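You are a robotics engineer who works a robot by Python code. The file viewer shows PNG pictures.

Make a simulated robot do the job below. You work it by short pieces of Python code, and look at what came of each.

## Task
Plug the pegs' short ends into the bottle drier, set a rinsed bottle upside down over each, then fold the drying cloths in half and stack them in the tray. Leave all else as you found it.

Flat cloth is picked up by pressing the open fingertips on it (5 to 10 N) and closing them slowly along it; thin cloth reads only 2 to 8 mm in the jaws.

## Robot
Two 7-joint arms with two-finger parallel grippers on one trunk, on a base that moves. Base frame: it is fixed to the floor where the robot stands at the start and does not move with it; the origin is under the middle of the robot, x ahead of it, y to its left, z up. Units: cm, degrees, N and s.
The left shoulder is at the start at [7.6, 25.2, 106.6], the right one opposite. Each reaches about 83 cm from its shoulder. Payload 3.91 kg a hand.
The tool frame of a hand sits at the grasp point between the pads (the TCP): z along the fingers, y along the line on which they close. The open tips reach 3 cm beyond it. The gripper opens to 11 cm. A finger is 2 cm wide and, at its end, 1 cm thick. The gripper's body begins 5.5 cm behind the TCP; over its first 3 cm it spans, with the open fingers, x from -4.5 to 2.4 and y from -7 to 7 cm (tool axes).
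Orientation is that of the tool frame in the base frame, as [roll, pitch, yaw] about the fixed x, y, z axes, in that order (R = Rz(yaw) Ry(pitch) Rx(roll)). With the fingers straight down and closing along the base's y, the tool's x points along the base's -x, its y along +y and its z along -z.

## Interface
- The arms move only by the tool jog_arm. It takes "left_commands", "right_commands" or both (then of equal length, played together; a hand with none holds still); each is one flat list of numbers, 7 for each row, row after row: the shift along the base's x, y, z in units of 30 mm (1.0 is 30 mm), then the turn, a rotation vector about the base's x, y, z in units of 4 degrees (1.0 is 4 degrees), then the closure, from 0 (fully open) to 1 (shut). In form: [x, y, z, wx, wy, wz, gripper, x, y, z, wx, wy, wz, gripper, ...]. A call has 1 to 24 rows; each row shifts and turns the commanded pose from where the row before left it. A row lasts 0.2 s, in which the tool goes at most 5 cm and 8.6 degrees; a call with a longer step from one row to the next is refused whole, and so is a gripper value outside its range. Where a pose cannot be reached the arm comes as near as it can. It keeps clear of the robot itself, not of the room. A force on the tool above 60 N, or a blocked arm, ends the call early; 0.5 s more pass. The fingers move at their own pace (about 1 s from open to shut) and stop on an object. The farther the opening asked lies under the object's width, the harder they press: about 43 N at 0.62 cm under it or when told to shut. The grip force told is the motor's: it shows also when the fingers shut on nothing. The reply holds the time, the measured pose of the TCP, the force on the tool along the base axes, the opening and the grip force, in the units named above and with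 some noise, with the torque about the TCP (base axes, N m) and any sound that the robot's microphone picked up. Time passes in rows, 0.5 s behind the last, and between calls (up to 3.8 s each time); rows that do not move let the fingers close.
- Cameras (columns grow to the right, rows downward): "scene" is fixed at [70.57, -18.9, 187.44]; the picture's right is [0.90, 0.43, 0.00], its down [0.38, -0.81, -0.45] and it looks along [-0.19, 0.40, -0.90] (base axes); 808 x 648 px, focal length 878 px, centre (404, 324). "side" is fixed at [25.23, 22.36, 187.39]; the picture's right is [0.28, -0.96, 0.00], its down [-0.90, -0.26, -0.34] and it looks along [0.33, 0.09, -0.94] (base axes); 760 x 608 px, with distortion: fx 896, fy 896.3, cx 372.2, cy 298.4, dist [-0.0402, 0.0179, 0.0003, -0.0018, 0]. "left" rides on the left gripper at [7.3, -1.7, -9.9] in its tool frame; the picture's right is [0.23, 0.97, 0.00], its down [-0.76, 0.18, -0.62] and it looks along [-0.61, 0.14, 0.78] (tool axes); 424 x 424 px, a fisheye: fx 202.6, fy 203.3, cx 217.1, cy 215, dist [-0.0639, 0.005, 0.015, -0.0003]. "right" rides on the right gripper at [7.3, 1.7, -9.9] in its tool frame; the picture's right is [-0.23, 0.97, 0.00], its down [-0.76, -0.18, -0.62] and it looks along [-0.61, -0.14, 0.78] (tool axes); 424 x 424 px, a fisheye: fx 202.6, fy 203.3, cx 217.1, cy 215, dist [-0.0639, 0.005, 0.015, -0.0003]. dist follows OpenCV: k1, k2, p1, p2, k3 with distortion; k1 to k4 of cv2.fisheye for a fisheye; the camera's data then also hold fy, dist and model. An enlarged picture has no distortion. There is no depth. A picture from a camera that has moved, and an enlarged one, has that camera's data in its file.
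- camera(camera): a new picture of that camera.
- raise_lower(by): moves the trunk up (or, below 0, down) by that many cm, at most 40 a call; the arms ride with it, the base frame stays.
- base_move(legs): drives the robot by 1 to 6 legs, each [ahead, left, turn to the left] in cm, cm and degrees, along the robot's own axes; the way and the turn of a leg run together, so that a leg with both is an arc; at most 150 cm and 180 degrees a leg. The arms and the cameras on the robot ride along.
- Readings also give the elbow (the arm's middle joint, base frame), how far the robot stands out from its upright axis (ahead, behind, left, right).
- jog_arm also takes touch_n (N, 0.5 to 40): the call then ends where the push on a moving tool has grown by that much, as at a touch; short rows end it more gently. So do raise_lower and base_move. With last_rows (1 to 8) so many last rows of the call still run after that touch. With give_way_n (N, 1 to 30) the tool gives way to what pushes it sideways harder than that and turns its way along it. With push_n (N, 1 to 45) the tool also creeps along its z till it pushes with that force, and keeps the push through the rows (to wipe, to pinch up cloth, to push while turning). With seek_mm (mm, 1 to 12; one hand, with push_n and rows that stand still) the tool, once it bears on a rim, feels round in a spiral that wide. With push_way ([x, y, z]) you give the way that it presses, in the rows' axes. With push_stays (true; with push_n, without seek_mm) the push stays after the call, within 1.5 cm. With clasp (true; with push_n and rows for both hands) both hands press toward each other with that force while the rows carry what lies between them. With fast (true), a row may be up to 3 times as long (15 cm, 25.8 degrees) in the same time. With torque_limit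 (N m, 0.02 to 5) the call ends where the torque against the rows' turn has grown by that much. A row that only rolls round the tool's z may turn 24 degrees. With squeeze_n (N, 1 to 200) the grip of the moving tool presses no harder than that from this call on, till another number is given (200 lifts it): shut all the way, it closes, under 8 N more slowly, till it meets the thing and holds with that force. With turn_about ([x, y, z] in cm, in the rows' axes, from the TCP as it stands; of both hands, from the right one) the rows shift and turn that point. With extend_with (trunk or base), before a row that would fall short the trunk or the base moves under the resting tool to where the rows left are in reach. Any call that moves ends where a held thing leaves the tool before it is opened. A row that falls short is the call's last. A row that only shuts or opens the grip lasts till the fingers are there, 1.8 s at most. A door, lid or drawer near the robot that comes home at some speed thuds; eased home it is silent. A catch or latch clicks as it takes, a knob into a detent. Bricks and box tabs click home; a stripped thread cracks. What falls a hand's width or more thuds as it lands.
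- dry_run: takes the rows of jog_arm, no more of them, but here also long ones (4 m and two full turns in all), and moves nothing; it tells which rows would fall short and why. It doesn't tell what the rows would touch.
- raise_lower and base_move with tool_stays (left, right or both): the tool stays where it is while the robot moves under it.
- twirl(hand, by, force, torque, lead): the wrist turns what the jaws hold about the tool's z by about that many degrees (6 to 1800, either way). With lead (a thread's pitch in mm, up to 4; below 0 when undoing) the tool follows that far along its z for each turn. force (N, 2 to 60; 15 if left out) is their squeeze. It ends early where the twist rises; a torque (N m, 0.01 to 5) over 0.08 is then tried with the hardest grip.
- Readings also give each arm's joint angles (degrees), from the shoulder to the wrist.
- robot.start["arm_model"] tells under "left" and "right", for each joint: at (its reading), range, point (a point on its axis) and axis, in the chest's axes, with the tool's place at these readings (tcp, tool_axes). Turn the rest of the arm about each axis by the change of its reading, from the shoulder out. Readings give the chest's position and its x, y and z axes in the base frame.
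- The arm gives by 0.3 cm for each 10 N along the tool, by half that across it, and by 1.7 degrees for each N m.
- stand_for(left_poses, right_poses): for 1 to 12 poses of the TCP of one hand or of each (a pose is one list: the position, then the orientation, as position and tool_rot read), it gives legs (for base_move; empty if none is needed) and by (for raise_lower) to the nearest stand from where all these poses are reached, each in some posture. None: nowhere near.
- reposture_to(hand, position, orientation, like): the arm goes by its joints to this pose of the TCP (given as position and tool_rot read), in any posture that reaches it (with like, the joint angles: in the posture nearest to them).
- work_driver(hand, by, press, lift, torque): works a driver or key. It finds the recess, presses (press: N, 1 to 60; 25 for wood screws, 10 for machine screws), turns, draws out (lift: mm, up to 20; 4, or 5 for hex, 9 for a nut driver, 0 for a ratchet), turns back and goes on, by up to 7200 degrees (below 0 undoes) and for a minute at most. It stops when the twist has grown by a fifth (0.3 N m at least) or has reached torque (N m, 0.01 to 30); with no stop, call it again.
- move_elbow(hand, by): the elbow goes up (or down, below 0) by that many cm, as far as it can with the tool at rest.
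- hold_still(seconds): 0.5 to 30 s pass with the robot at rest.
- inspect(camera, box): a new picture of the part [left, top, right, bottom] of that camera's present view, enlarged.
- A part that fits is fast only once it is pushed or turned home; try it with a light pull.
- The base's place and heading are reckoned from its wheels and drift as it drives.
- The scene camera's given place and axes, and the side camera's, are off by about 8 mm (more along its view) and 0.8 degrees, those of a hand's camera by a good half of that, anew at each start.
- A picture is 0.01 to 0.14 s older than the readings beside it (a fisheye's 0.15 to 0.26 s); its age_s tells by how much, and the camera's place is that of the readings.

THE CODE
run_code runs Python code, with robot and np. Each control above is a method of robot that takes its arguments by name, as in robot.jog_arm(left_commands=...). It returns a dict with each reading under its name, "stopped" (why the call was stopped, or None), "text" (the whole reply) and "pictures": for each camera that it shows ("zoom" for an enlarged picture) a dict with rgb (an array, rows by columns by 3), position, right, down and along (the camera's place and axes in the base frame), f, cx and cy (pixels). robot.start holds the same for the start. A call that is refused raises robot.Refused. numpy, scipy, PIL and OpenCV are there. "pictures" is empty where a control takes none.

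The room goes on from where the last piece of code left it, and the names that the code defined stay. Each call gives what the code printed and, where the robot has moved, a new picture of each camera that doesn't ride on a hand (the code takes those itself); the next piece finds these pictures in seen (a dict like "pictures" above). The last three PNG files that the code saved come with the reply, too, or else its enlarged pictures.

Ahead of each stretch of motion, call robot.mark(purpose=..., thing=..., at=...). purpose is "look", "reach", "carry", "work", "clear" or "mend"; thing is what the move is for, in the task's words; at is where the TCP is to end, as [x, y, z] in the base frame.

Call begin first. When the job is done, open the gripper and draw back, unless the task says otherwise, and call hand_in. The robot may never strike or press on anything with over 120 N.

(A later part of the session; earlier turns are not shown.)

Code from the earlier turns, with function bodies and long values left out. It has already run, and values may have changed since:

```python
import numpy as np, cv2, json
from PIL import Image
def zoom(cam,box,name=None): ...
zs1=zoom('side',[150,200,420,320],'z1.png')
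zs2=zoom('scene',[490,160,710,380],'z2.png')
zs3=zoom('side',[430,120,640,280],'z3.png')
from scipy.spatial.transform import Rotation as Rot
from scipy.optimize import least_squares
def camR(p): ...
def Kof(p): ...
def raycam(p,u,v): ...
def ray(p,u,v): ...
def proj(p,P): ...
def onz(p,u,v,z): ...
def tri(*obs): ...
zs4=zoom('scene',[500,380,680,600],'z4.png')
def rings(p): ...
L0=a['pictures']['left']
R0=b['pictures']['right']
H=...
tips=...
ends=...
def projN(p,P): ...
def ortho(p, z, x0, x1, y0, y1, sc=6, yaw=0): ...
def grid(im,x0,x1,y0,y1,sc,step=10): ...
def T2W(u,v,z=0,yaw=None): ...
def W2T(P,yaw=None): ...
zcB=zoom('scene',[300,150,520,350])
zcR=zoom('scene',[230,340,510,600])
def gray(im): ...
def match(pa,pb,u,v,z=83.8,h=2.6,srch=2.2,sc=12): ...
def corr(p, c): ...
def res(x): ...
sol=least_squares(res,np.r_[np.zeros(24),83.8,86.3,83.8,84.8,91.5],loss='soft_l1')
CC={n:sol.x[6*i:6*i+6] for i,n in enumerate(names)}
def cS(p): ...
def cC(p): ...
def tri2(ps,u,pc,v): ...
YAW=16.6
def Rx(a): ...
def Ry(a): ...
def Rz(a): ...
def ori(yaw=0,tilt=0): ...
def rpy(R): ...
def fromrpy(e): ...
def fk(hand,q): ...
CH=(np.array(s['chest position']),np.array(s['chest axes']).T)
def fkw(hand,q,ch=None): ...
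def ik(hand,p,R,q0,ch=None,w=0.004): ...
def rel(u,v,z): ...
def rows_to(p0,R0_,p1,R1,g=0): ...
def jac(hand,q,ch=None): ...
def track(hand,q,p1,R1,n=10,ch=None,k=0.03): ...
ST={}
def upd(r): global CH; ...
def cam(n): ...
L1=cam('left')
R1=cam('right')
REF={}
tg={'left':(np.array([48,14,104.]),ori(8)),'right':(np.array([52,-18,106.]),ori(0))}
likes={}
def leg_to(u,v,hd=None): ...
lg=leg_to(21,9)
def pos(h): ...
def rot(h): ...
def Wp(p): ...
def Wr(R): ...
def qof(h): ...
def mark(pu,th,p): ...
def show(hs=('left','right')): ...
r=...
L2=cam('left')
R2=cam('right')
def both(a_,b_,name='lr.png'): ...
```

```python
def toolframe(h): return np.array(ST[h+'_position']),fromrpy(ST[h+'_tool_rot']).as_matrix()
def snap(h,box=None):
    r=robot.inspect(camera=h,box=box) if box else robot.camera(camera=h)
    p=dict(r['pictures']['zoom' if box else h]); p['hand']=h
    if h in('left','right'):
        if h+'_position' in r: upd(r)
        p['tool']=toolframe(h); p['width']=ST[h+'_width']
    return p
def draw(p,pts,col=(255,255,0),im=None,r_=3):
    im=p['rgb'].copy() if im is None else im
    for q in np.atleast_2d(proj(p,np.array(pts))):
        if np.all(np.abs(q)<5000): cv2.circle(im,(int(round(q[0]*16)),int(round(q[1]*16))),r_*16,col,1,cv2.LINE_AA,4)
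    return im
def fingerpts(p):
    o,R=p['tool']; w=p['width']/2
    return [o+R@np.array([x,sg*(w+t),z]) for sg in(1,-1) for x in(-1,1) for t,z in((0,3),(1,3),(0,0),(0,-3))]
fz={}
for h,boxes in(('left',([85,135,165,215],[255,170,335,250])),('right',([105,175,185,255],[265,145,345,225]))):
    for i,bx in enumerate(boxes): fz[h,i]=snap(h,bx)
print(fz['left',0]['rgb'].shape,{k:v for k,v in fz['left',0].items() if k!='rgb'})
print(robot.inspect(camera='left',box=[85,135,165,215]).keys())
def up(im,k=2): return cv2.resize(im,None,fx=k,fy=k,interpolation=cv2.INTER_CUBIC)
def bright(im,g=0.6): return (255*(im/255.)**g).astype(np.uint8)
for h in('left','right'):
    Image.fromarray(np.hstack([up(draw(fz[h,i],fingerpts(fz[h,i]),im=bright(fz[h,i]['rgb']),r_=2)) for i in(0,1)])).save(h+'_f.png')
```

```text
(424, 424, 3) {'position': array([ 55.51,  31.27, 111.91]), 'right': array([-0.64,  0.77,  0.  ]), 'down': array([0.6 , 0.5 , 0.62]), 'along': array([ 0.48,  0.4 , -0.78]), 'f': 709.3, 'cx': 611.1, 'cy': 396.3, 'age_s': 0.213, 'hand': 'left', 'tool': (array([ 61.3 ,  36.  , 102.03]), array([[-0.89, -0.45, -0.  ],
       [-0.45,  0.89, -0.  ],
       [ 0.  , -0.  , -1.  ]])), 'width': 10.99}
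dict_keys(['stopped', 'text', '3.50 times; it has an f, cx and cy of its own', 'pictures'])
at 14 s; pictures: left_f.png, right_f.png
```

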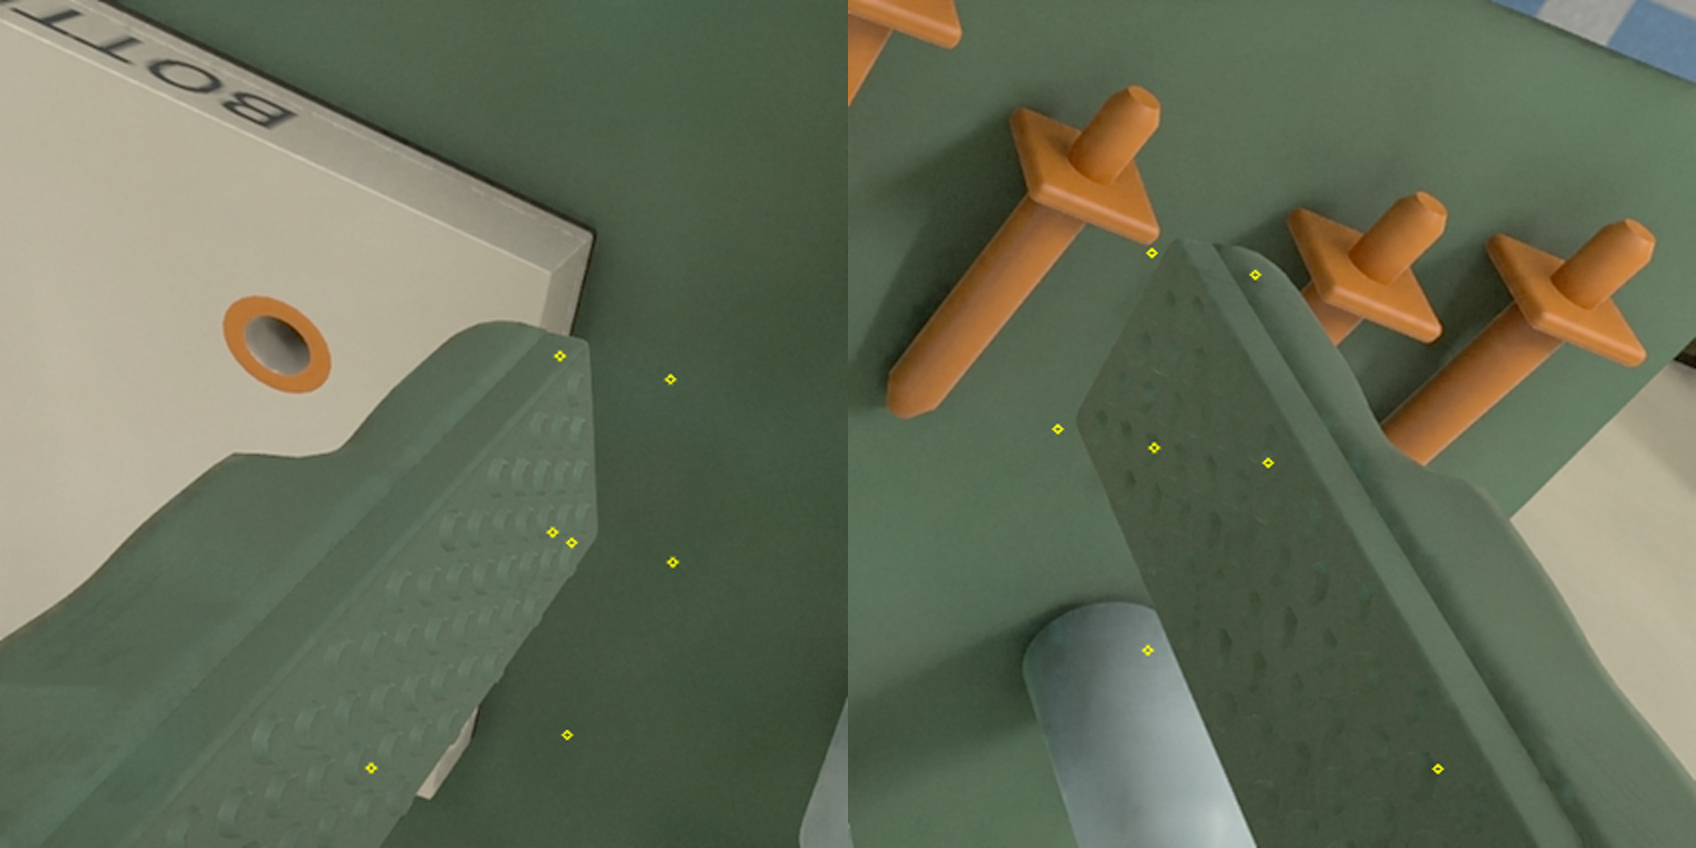

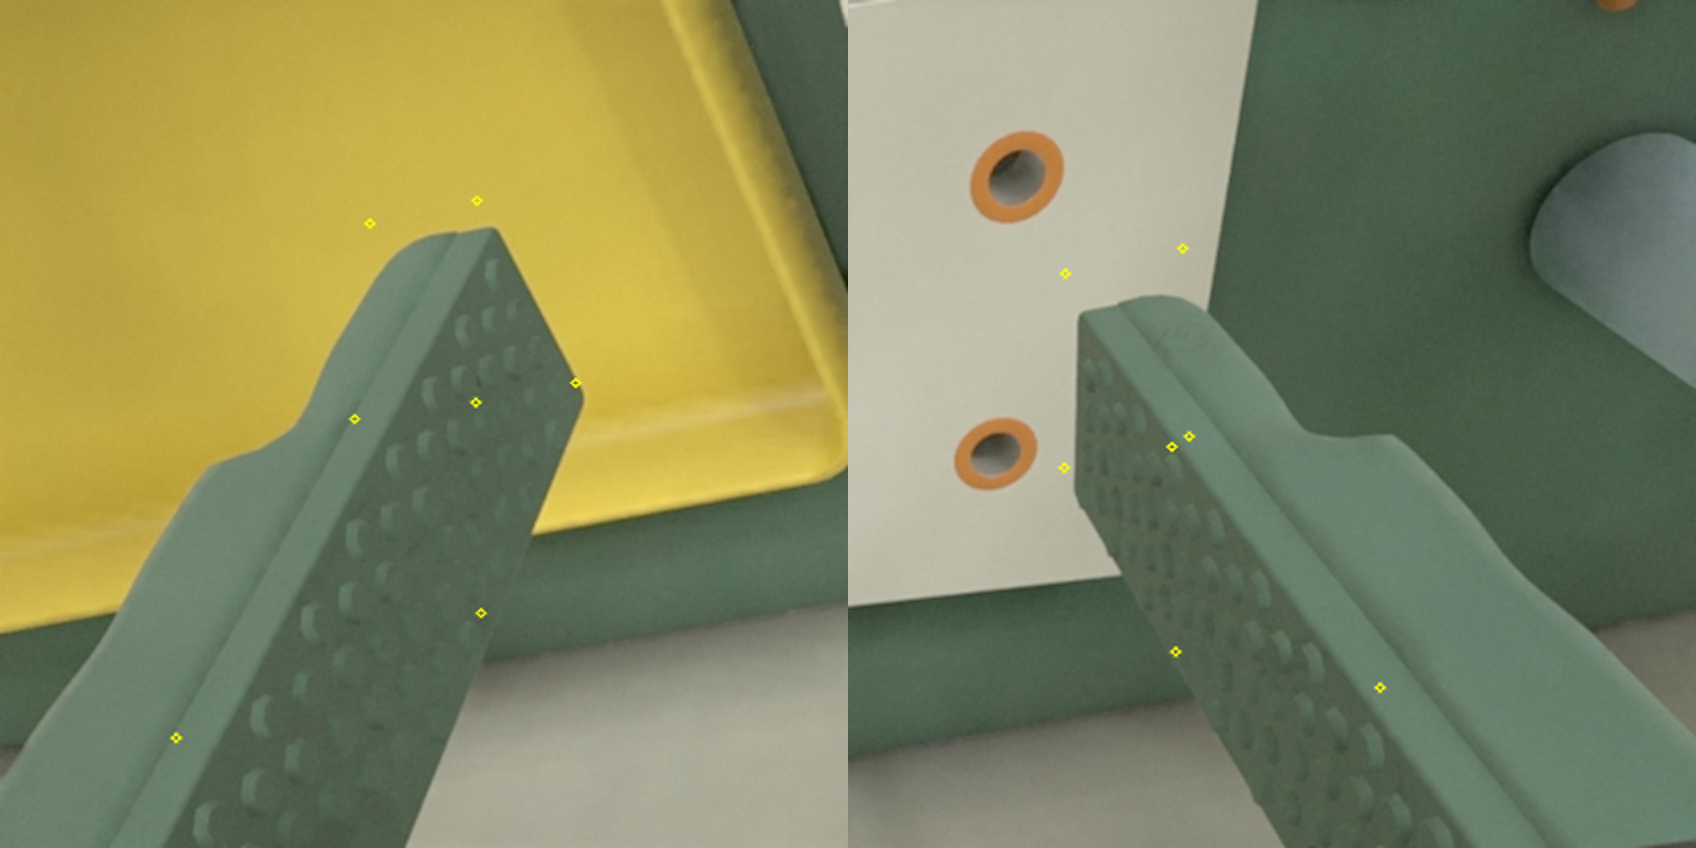

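```python
ZC=sol.x[24]
HOLE={k:tri2(zs3,u,zs4,v)[0] for k,(u,v) in H.items()}
PEG=[(tri2(zs1,u,zs2,v)[0],tri2(zs1,u2,zs2,v2)[0]) for (u,v),(u2,v2) in zip(tips,ends)]
def inview(p,P,m=8):
    q=proj(p,P); d=(P-p['position'])@np.array(p['along']); h_,w_=p['rgb'].shape[:2]
    if p.get('model')=='fisheye': return np.hypot(q[0]-212,q[1]-212)<200
    return d>0 and m<q[0]<w_-m and m<q[1]<h_-m
def cloth_obs(p,thr=0.9):
    out=[]
    for pa,vr in((cC(zcB),np.arange(17,36,3.)),(cC(zcR),np.arange(-15,4,3.))):
        for u in np.arange(44.5,63,3.):
            for v in vr:
                P=T2W(u,v,ZC)
                if not all(inview(p,T2W(u+du,v+dv,ZC)) for du in(-3,3) for dv in(-3,3)): continue
                if np.linalg.norm(P-p['position'])>45: continue
                q,m=match(pa,p,u,v,z=ZC,srch=2.0)
                if m>thr: out.append((P,q,p))
    return out
def ring_obs(p,maxd=2.0):
    out=[]; im=p['rgb'].astype(float); 
    for k,P in HOLE.items():
        if not inview(p,P,15): continue
        T=W2T(P); sc=30; o=ortho(p,T[2],T[0]-3,T[0]+3,T[1]-3,T[1]+3,sc,YAW).astype(float)
        m=((o[...,0]-o[...,2])/(o[...,0]+o[...,2]+1)>0.42).astype(np.uint8)
        cs,_=cv2.findContours(m,cv2.RETR_EXTERNAL,cv2.CHAIN_APPROX_NONE)
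        for c in cs:
            if cv2.contourArea(c)>1500:
                e=cv2.fitEllipse(c); fill=cv2.contourArea(c)/(np.pi*e[1][0]*e[1][1]/4)
                if 0.96<fill<1.03 and e[1][1]/e[1][0]<1.15 and 48<e[1][1]<66:
                    out.append((P,proj(p,T2W(T[0]+3-e[0][1]/sc,T[1]+3-e[0][0]/sc,T[2])),p,k))
    return out
zL=[snap('left',bx) for bx in([20,100,140,220],[190,10,340,160],[100,0,230,130],[140,110,270,240])]
zR=[snap('right',bx) for bx in([190,120,310,240],[130,0,280,130],[290,70,410,190])]
def collect(ps):
    o=[]
    for p in ps: o+=[x+(0.12,) for x in cloth_obs(p)]+[x[:3]+(0.03,) for x in ring_obs(p)]
    return o
G=[]  # groups: hand, stand, observations
G.append(('left',0,collect([L0])));G.append(('left',0,collect([L1])));G.append(('right',0,collect([R0])));G.append(('right',0,collect([R1])))
G.append(('left',1,collect(zL+[fz['left',0]])));G.append(('right',1,collect(zR+[fz['right',1]])))
print([(len(g[2]),sum(o[3]<0.1 for o in g[2])) for g in G])
FO={'left':[(fz['left',0],(590,342),1,-1),(fz['left',0],(598,538),-1,-1),(fz['left',1],(326,239),1,1),(fz['left',1],(227,418),-1,1)],
    'right':[(fz['right',0],(495,227),1,-1),(fz['right',0],(586,400),-1,-1),(fz['right',1],(231,314),1,1),(fz['right',1],(227,497),-1,1)]}
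FO={h:[(p,(np.array(q)-0.5)/2,a_,b_) for p,q,a_,b_ in v] for h,v in FO.items()}
CEN=T2W(70,10,84)
def mapT(P,m,sc): return CEN+sc*Rz(m[3]).apply(P-CEN)+m[:3]
def ba(G,FO,ns=2,x0=None,verbose=True):
    pre=[[(P,np.array(p['position']),camR(p),raycam(p,*q),sg) for P,q,p,sg in g[2]] for g in G]
    pre=[tuple(np.array(x) for x in zip(*g)) if g else None for g in pre]
    def f(x):
        c={'left':x[0:6],'right':x[6:12]}; sc=x[12]; dz=x[13]; kx,kz=x[14:16]; M=x[16:16+3*ns].reshape(ns,3); E=x[16+3*ns:].reshape(-1,6); r=[]
        for (h,st,_),d,e in zip(G,pre,E):
            if d is None: continue
            P,o,R,dc,sg=d; P=mapT(P,np.array([M[st,0],M[st,1],dz,M[st,2]]),sc)
            o2=o+R@c[h][:3]+e[:3]; dd=Rot.from_rotvec(np.radians(e[3:])).apply(np.einsum('nij,nj->ni',R,Rot.from_rotvec(np.radians(c[h][3:])).apply(dc)))
            r.append((np.cross(P-o2,dd)/sg[:,None]).ravel())
        for h in FO:
            for p,q,sx,sy in FO[h]:
                o,R=p['tool']; P=o+R@np.array([sx*kx,sy*p['width']/2,kz]); o2,dd=ray(corr(p,c[h]),*q); r.append(np.cross(P-o2,dd)/0.02)
        r+=[x[:12]/np.array([.35,.35,.45,.35,.35,.35]*2),[(sc-1)/0.012,dz/0.7,(kx-1)/0.08,(kz-3)/0.08],(M/np.array([1,1,1])).ravel(),(E/np.array([.2,.2,.2,.2,.2,.2])).ravel()]
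        return np.concatenate(r)
    x0=np.r_[np.zeros(12),1,0,1,3,np.zeros(3*ns+6*len(G))]
    so=least_squares(f,x0,loss='soft_l1'); x=so.x; sd=np.sqrt(np.diag(np.linalg.inv(so.jac.T@so.jac)))
    if verbose:
        print('cL',x[:6],'cR',x[6:12],'\nsc,dz,kx,kz',x[12:16].round(3).tolist(),'M',x[16:16+3*ns]);print(x[16+3*ns:].reshape(-1,6));print('rms',np.sqrt(np.mean(so.fun**2)),'sd',sd[:22])
    return x
X=ba(G,FO)
Image.fromarray(np.hstack([bright(p['rgb']) for p in zL])).save('a.png');Image.fromarray(np.hstack([bright(p['rgb']) for p in zR])).save('b.png')
```

```text
[(49, 0), (27, 0), (0, 0), (0, 0), (69, 11), (38, 9)]
cL [ 0.21 -0.01  1.16 -0.11  0.08  0.02] cR [-0.14 -0.17 -0.06  0.27  0.12 -0.62] 
sc,dz,kx,kz [1.002, -0.794, 0.955, 2.978] M [0.07 0.63 0.1  0.52 1.09 0.61]
[[-0.   -0.03  0.13 -0.02 -0.1  -0.02]
 [-0.    0.    0.12 -0.01 -0.06 -0.  ]
 [-0.   -0.   -0.    0.    0.   -0.  ]
 [ 0.    0.   -0.   -0.   -0.   -0.  ]
 [ 0.1  -0.25 -0.   -0.07  0.08 -0.02]
 [-0.13  0.16 -0.3   0.09  0.16  0.  ]]
rms 0.28572248689485324 sd [0.05 0.07 0.07 0.18 0.17 0.11 0.07 0.09 0.07 0.27 0.23 0.11 0.01 0.33 0.01 0.08 0.39 0.21 0.21 0.19 0.26 0.18]
at 14 s; pictures: a.png, b.png
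```

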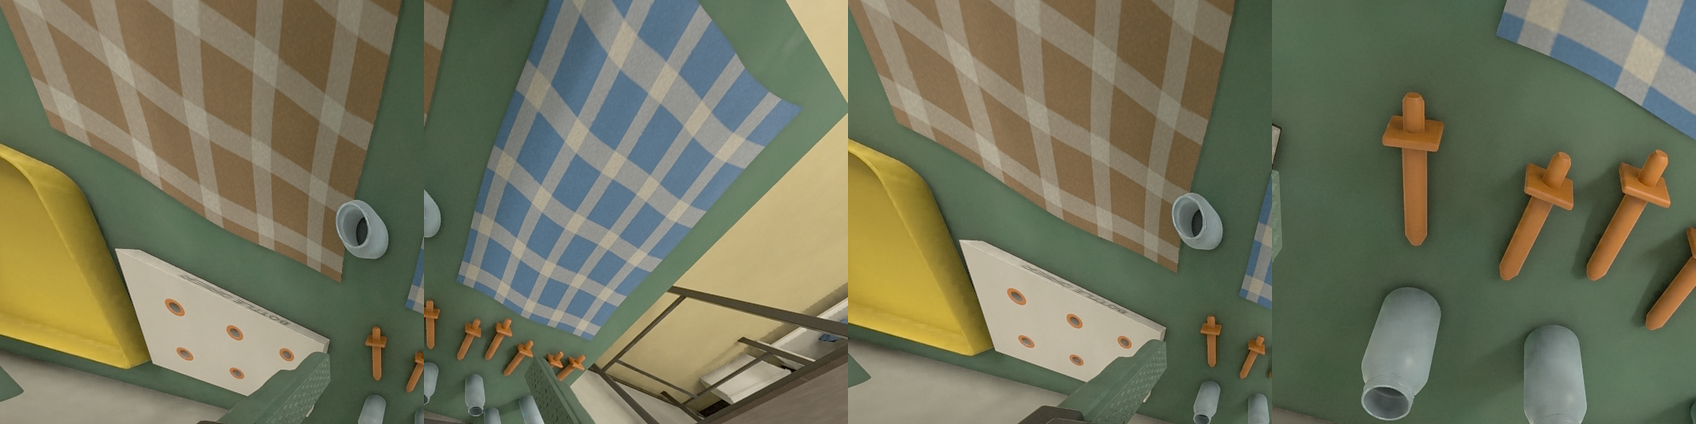

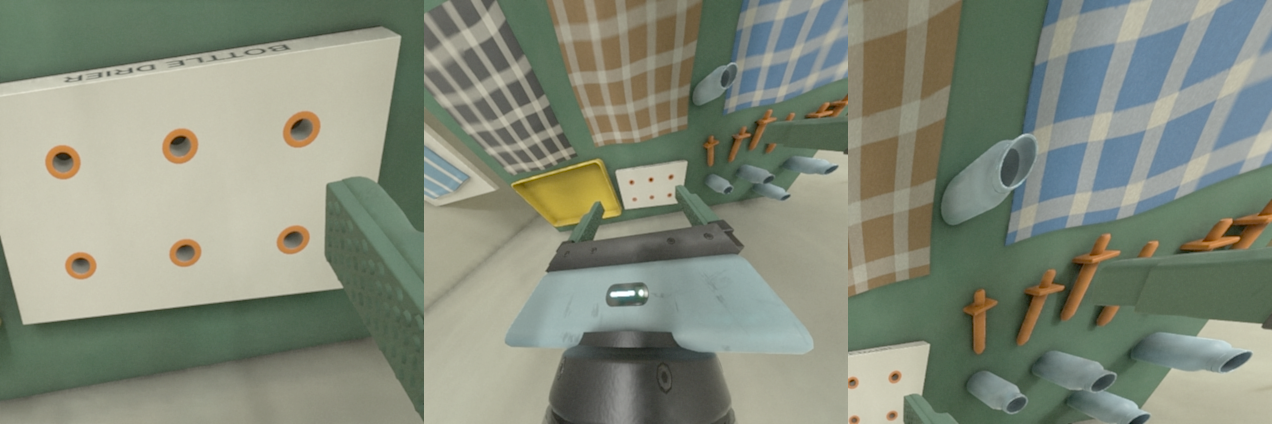

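```python
CC['left']=X[0:6];CC['right']=X[6:12]
def cH(p): return corr(p,CC[p['hand']])
def told(P,gi,X=X,ns=2):
    h,st,ob=G[gi]; M=X[16:16+3*ns].reshape(ns,3)[st]; e=X[16+3*ns:].reshape(-1,6)[gi]; o=np.array(ob[0][2]['position'])
    Q=mapT(np.array(P),np.array([M[0],M[1],X[13],M[2]]),X[12]); return o+Rot.from_rotvec(-np.radians(e[3:])).apply(Q-o-e[:3])
PEGT=[(W2T(told(A,4)),W2T(told(B_,4))) for A,B_ in PEG]
HOLET={k:W2T(told(P,5)) for k,P in HOLE.items()}
for A,B_ in PEGT: print(A,B_,np.degrees(np.arctan2(*(A-B_)[[1,0]])).round(1))
print(HOLET)
def pegwire(A,B_,roll_axis=None):
    e=(A-B_)/np.linalg.norm(A-B_); y=np.cross([0,0,1.],e) if roll_axis is None else roll_axis-e*(e@roll_axis); y/=np.linalg.norm(y); z=np.cross(e,y); pts=[A,B_]
    for s_ in (1.7,2.15): pts+=[B_+e*s_+1.3*(a_*y+b_*z) for a_ in(1,-1) for b_ in(1,-1)]
    return np.array([T2W(*p) for p in pts])
zp=snap('left',[150,120,210,190])
ims=[]
for p in (zp,zL[3]):
    im=bright(p['rgb'])
    for A,B_ in PEGT: im=draw(cH(p),pegwire(A,B_),im=im,r_=2)
    ims.append(up(im))
Image.fromarray(np.hstack(ims)).save('a.png')
from scipy.interpolate import PchipInterpolator, CubicHermiteSpline
def spline(ts,ys):
    ys=np.array(ys,float); d=PchipInterpolator(ts,ys).derivative()(ts); d[0]=0; d[-1]=0
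    return CubicHermiteSpline(ts,ys,d)
def sample(h,keys,n,start=None):
    # keys: (t in 0..1, pos or None, R or None)
    p0,R0_=start or (pos(h),rot(h))
    kp=[(0,p0)]+[(t,np.array(p,float)) for t,p,R in keys if p is not None]
    kr=[(0,np.zeros(3))]+[(t,(R*R0_.inv()).as_rotvec()) for t,p,R in keys if R is not None]
    for k in(kp,kr):
        if k[-1][0]<1: k.append((1,k[-1][1]))
    t=np.linspace(0,1,n+1)
    return spline(*zip(*kp))(t),Rot.from_rotvec(spline(*zip(*kr))(t))*R0_
GRIP={'left':0.,'right':0.}
def wid(w): return float(np.clip(1-w/11.0,0,1))
def mkrows(P,R,g):
    dp=Rz(YAW).apply(np.diff(P,axis=0))/3; dr=Rz(YAW).apply(np.degrees((R[1:]*R[:-1].inv()).as_rotvec()))/4
    return np.c_[dp,dr,g]
def plan(paths,grips=None,vmax=4.2,wmax=8.0,nmin=3,starts=None):
    grips=grips or {}
    for n in range(nmin,80):
        out={}
        for h,keys in paths.items():
            P,R=sample(h,keys,n,(starts or {}).get(h)); g=np.full(n,GRIP[h])
            for t,v in grips.get(h,[]): g[min(int(t*n),n-1):]=v
            out[h]=(P,R,mkrows(P,R,g))
        if all(np.linalg.norm(o[2][:,:3],axis=1).max()*3<=vmax and np.linalg.norm(o[2][:,3:6],axis=1).max()*4<=wmax for o in out.values()): return out
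def send(rows,dry=False,**kw):
    n=len(next(iter(rows.values())))
    for i in range(0,n,24):
        a_={h+'_commands':[float(x) for x in np.round(rw[i:i+24],5).ravel()] for h,rw in rows.items()}
        if dry: return robot.dry_run(**a_)['text']
        r=upd(robot.jog_arm(**a_,**kw))
        for h,rw in rows.items(): GRIP[h]=float(rw[i:i+24][-1,6])
        if r['stopped']: print('STOPPED:',r['stopped']); break
    extra=[l for l in r['text'].split('\n') if not any(l.startswith(k) for k in('t:','left_','right_','trunk travel','robot x','stands out','chest'))]
    if extra: print('  |',' | '.join(extra))
    return r
def go(paths,grips=None,vmax=4.2,wmax=8.0,nmin=3,check=True,**kw):
    o=plan(paths,grips,vmax,wmax,nmin); rows={h:v[2] for h,v in o.items()}
    if check:
        t=send(rows,dry=True)
        if 'every row is in reach' not in t: raise RuntimeError(t)
    return send(rows,**kw)
def trackT(h,q,p,R,**k):
    qs,els,er=track(h,q,T2W(*p),Rz(YAW)*R,**k); return qs[-1],np.abs(np.diff(qs,axis=0)).sum(),els[:,2].min(),er
for yz in (0,15,30):
    for h,R,p in(('left',Rz(yz)*Rx(-48)*ori(-90),(70,10,101)),('right',Rz(yz)*Rx(49.5)*ori(0),(71,4,103))):
        q,tr,el,er=trackT(h,qof(h),p,R); print(yz,h,q.round(0),round(tr),round(el),round(er,2))
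```

```text
[77.33 39.83 82.84] [69.2  39.64 83.98] 1.4
[78.39 35.83 82.93] [70.26 35.69 83.99] 1.0
[78.67 29.72 83.  ] [70.59 29.6  83.95] 0.8
[76.93 24.76 82.95] [68.84 24.31 83.93] 3.2
[78.93 20.08 82.91] [70.84 20.   83.85] 0.6
[78.81 14.65 82.97] [71.  12.5 83.9] 15.4
{'F1': array([85.3 ,  1.2 , 85.29]), 'F2': array([84.81, -4.91, 85.32]), 'F3': array([ 84.32, -11.02,  85.34]), 'N1': array([78.99,  1.71, 85.26]), 'N2': array([78.51, -4.4 , 85.28]), 'N3': array([ 78.01, -10.51,  85.32])}
0 left [101.  33. -72. 102. 101. -58. -29.] 242 108 0.0
0 right [102.  40. -70. 102. 107. -60.  56.] 110 109 0.0
15 left [105.  36. -79. 110.  86. -50.  -3.] 212 110 0.01
15 right [102.  35. -68.  93. 117. -71.  38.] 115 109 0.0
30 left [110.  37. -84. 117.  67. -49.  26.] 178 112 0.0
30 right [103.  29. -69.  82. 123. -84.  23.] 129 109 0.0
at 14 s; pictures: a.png
```

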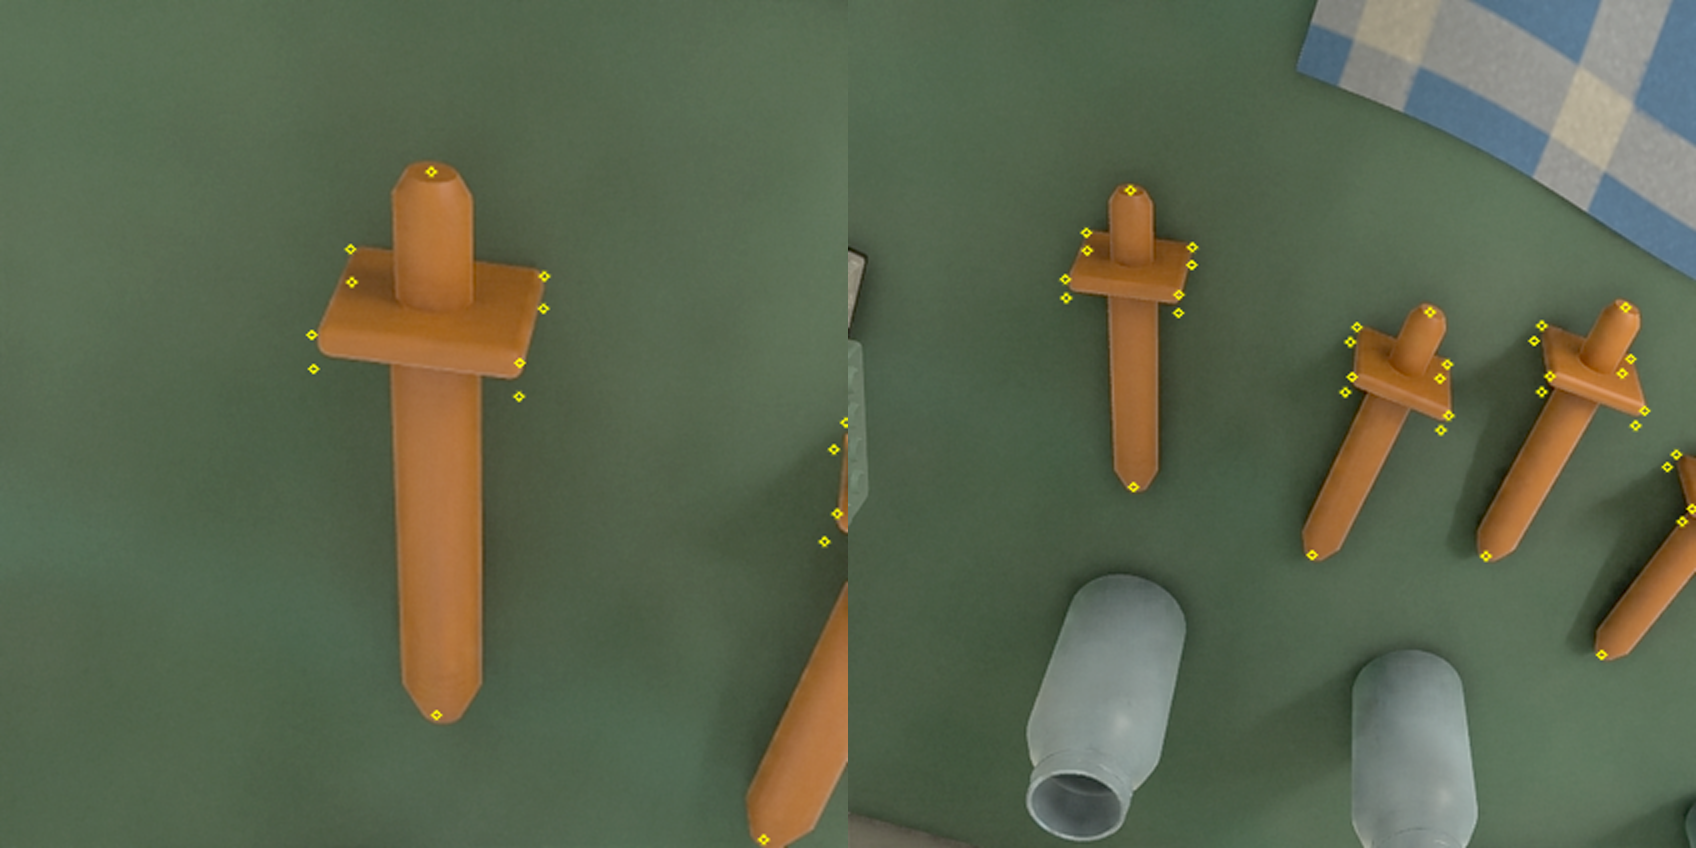

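```python
SG=3.35
def peg_grasp(i):
    A,B_=PEGT[i]; e=(A-B_)/np.linalg.norm(A-B_); c=B_+e*SG; yaw=np.degrees(np.arctan2(e[1],e[0]))
    return c+[0,0,2.25],ori(yaw)
p,R=peg_grasp(5); print(p)
mark('reach','peg',p)
go({'left':[(0.7,p+[-0.2,0.3,5],None),(1,p+[0,0,2.5],R)]},{'left':[(0,wid(2.9))]},vmax=3,nmin=7); show(['left'])
def Tdraw(p,pts,**k): return draw(cH(p),[T2W(*x) for x in pts],**k)
def boxat(h,P,half=30):
    q=proj(cH(snap(h)),T2W(*P)); return [int(q[0]-half),int(q[1]-half),int(q[0]+half),int(q[1]+half)]
z=snap('left',boxat('left',p-[0,0,1],55))
im=draw(cH(z),pegwire(*PEGT[5]),im=bright(z['rgb']),r_=2); im=draw(cH(z),fingerpts(z),im=im,col=(255,0,0),r_=2)
Image.fromarray(up(im)).save('a.png')
```

```text
[74.21 13.38 85.77]
  | left joints allow a turn about the tool's z of: [250.0, -90.0]
left [74.21 13.41 88.25] z [-0.  0. -1.] w 2.92 gf 0.0 F [ 0.32  0.01 -0.2 ] q [110.  15. -94.  80.  85. -84.  81.] el [ 59.  40. 111.]
stopped None chest [ 24.59   8.99 115.52] t 16.4
at 16 s; pictures: scene, side, a.png
```

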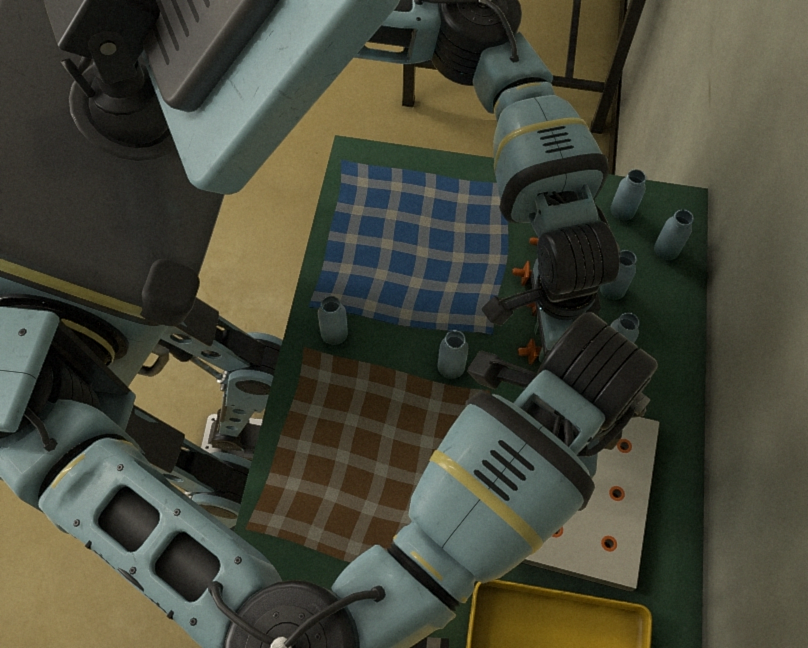

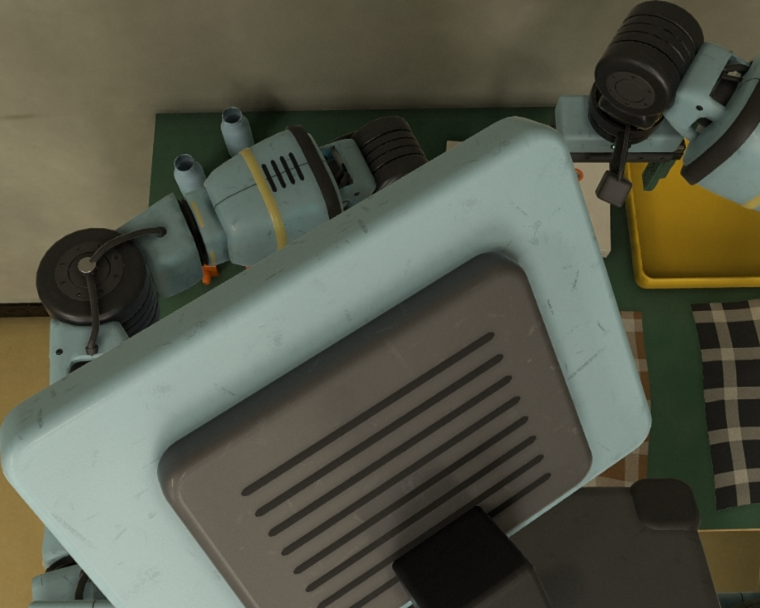

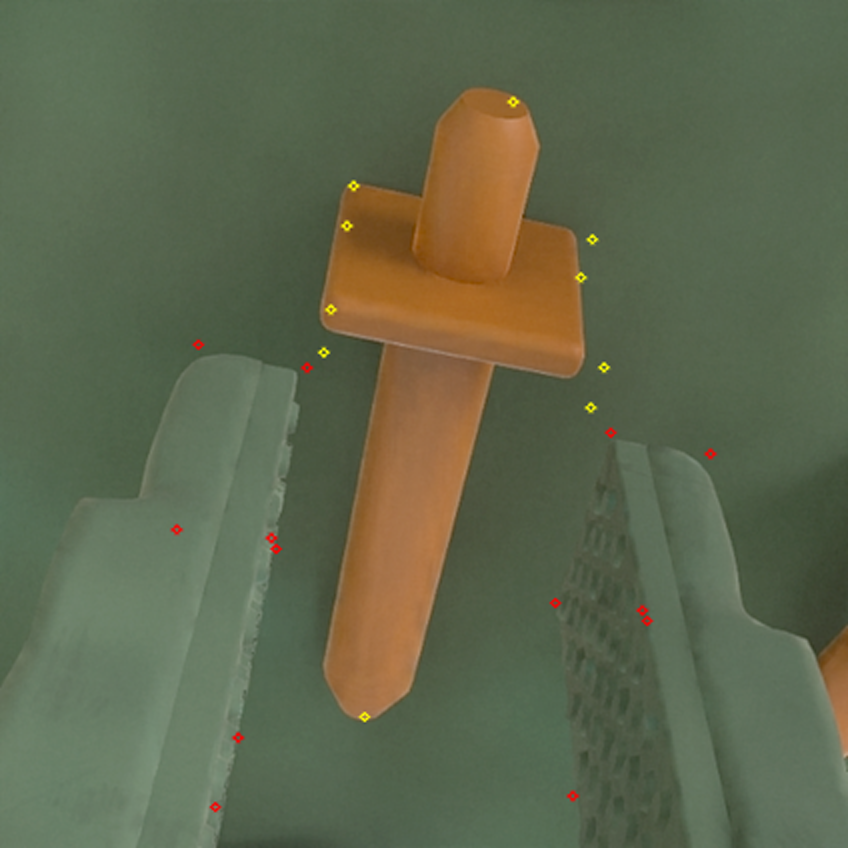

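```python
def grip(h,g,n=1,**kw):
    rw=np.zeros((n,7)); rw[:,6]=g; return send({h:rw},**kw)
p,R=peg_grasp(5); p=p+[0.02,-0.12,0]
go({'left':[(1,p,R)]},nmin=4,touch_n=4); show(['left'])
grip('left',1,squeeze_n=25); show(['left'])
z=snap('left',boxat('left',p-[0,0,2.2],55))
im=draw(cH(z),pegwire(*PEGT[5]),im=bright(z['rgb']),r_=2); im=draw(cH(z),fingerpts(z),im=im,col=(255,0,0),r_=2)
Image.fromarray(up(im)).save('a.png')
```

```text
| left joints allow a turn about the tool's z of: [250.0, -90.0]
left [74.25 13.27 85.75] z [-0.  0. -1.] w 2.92 gf 0.1 F [ 0.41 -0.02  0.  ] q [107.  14. -94.  79.  83. -82.  81.] el [ 59.  40. 109.]
stopped None chest [ 24.6    8.99 115.52] t 17.8
  | left joints allow a turn about the tool's z of: [250.0, -90.0]
left [74.25 13.27 85.77] z [-0.  0. -1.] w 1.08 gf 21.9 F [ 0.19 -0.06  0.1 ] q [107.  14. -94.  79.  83. -82.  81.] el [ 59.  40. 109.]
stopped None chest [ 24.59   8.99 115.52] t 19.2
at 19 s; pictures: scene, side, a.png
```

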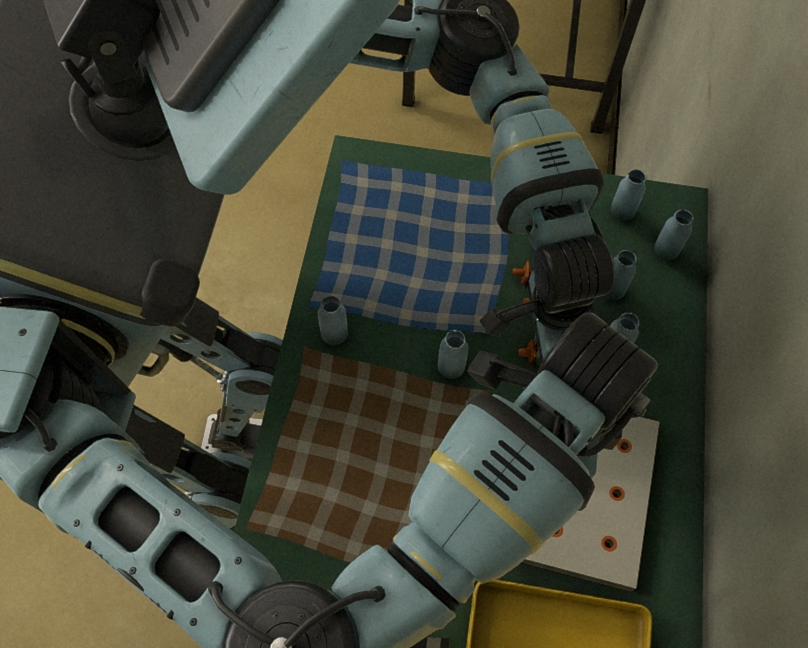

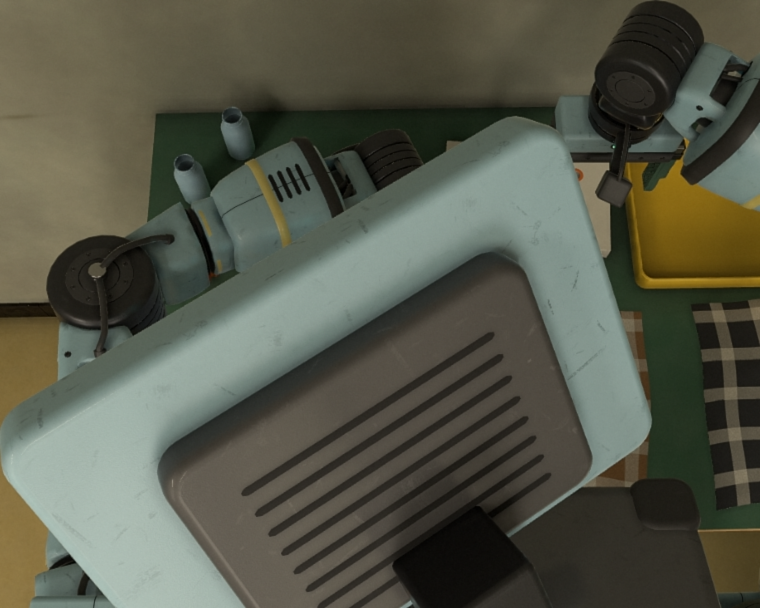

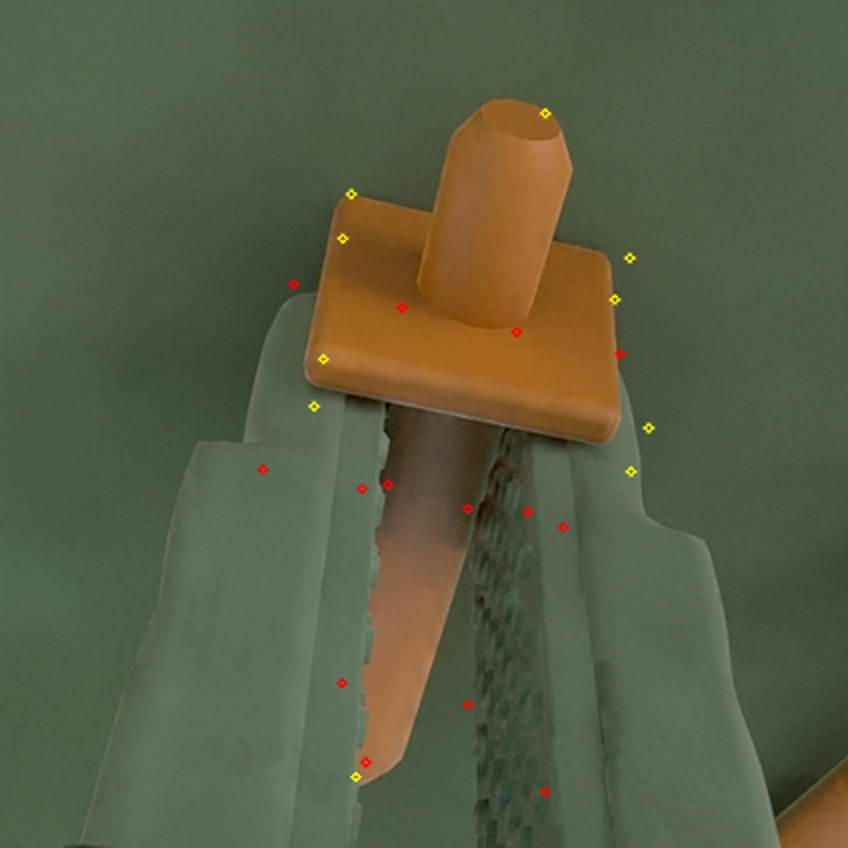

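```python
HPL=np.array([70,12,100.]); HRL=Rz(15)*Rx(-48)*ori(-90)
def peg_right(pL,RL,cz=2.25,ang=7.0,sR=7.9,sg=SG):
    M=RL.as_matrix(); e=M@[-np.cos(np.radians(ang)),0,np.sin(np.radians(ang))]; c=pL+M@[0,0,cz]
    z_=-e; x_=-M[:,1]; y_=np.cross(z_,x_); return c+e*(sR-sg),Rot.from_matrix(np.c_[x_,y_,z_]),e
HPR,HRR,eP=peg_right(HPL,HRL); print(HPR,HRR.as_matrix(),eP)
p0=pos('left')
mark('carry','peg',HPL)
go({'left':[(0.12,None,rot('left')),(0.3,p0+[-0.3,0,6],None),(1,HPL,HRL)],'right':[(0.3,pos('right'),None),(1,HPR+eP*4.5,HRR)]},{'right':[(0.3,wid(3.0))]})
show()
zr=snap('right',boxat('right',HPR-eP*3,50)); zl=snap('left',boxat('left',HPR-eP*3,60))
def peg_in_left(cz=2.25,ang=7.0,sg=SG):
    M=rot('left').as_matrix(); e=M@[-np.cos(np.radians(ang)),0,np.sin(np.radians(ang))]; c=pos('left')+M@[0,0,cz]
    return c+e*(8.17-sg),c-e*sg,M[:,1]
ims=[]
for z in(zl,zr):
    im=draw(cH(z),pegwire(*peg_in_left()),im=bright(z['rgb']),r_=2); im=draw(cH(z),fingerpts(zr),im=im,col=(255,0,0),r_=2); ims.append(up(im))
Image.fromarray(np.hstack(ims)).save('a.png')
```

```text
[ 71.32   7.07 101.48] [[-0.97 -0.17 -0.2 ]
 [-0.26  0.63  0.73]
 [ 0.    0.75 -0.66]] [ 0.2  -0.73  0.66]
  | left joints allow a turn about the tool's z of: [160.0, -180.0] | right joints allow a turn about the tool's z of: [160.0, -210.0]
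left [69.96 12.02 99.97] z [ 0.19 -0.72 -0.67] w 1.08 gf 22.4 F [ 0.29 -0.09 -1.  ] q [107.  40. -82. 112.  89. -46.  -7.] el [ 53.  54. 111.]
right [ 72.21   3.82 104.35] z [-0.2   0.73 -0.66] w 3.0 gf 0.0 F [-0.25 -0.13  0.2 ] q [104.  33. -68.  89. 118. -74.  37.] el [ 56. -32. 110.]
stopped None chest [ 24.62   8.98 115.6 ] t 24.0
at 24 s; pictures: scene, side, a.png
```

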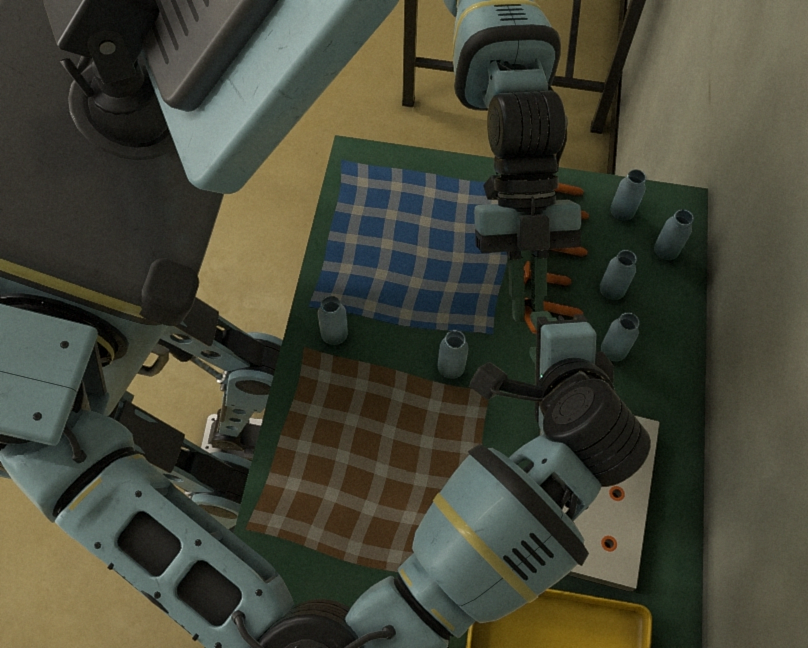

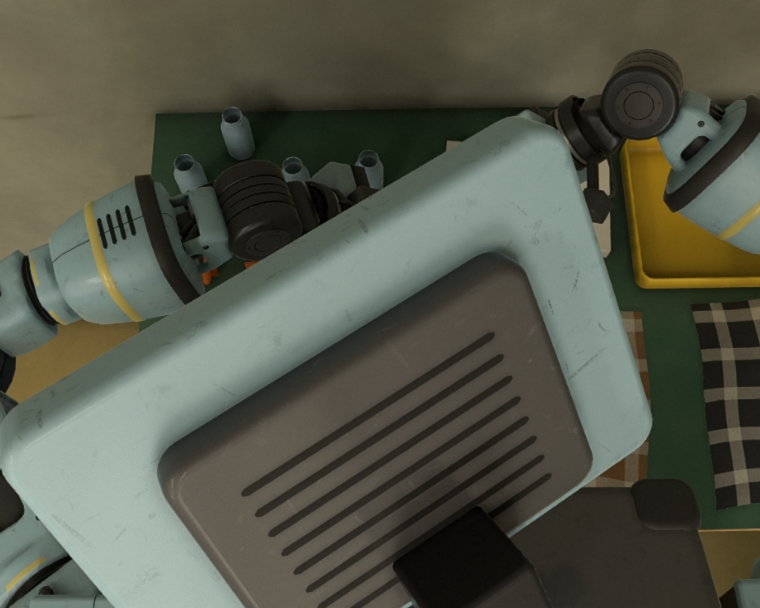

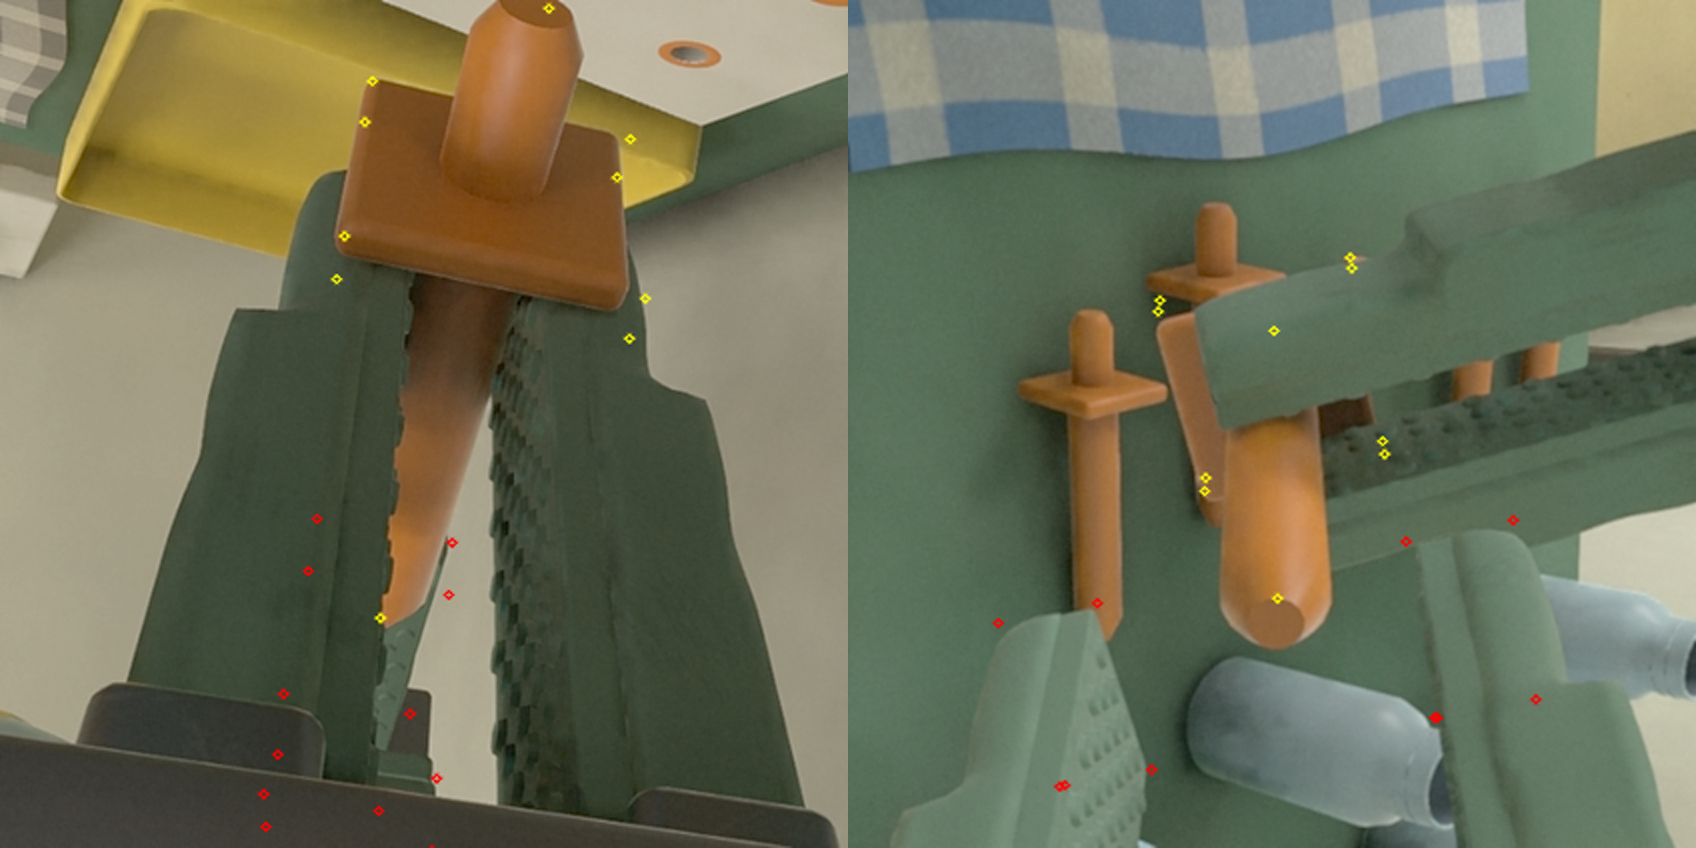

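```python
HPR2=HPR+HRR.apply([-0.15,0,0])
mark('reach','peg',HPR2)
go({'right':[(1,HPR2,HRR)]},nmin=5,touch_n=4); show()
zr=snap('right',boxat('right',HPR-eP*3,50))
im=draw(cH(zr),pegwire(*peg_in_left()),im=bright(zr['rgb']),r_=2); im=draw(cH(zr),fingerpts(zr),im=im,col=(255,0,0),r_=2)
Image.fromarray(up(im)).save('a.png')
```

```text
| right joints allow a turn about the tool's z of: [160.0, -210.0]
left [69.96 12.02 99.98] z [ 0.19 -0.72 -0.67] w 1.08 gf 22.5 F [ 0.35 -0.21 -0.7 ] q [107.  40. -82. 112.  89. -46.  -6.] el [ 53.  54. 111.]
right [ 71.48   7.12 101.51] z [-0.2   0.73 -0.66] w 3.0 gf 0.0 F [-0.6   0.08 -0.1 ] q [102.  30. -71.  90. 115. -69.  39.] el [ 56. -30. 108.]
stopped None chest [ 24.66   8.99 115.45] t 26.2
at 26 s; pictures: scene, side, a.png
```

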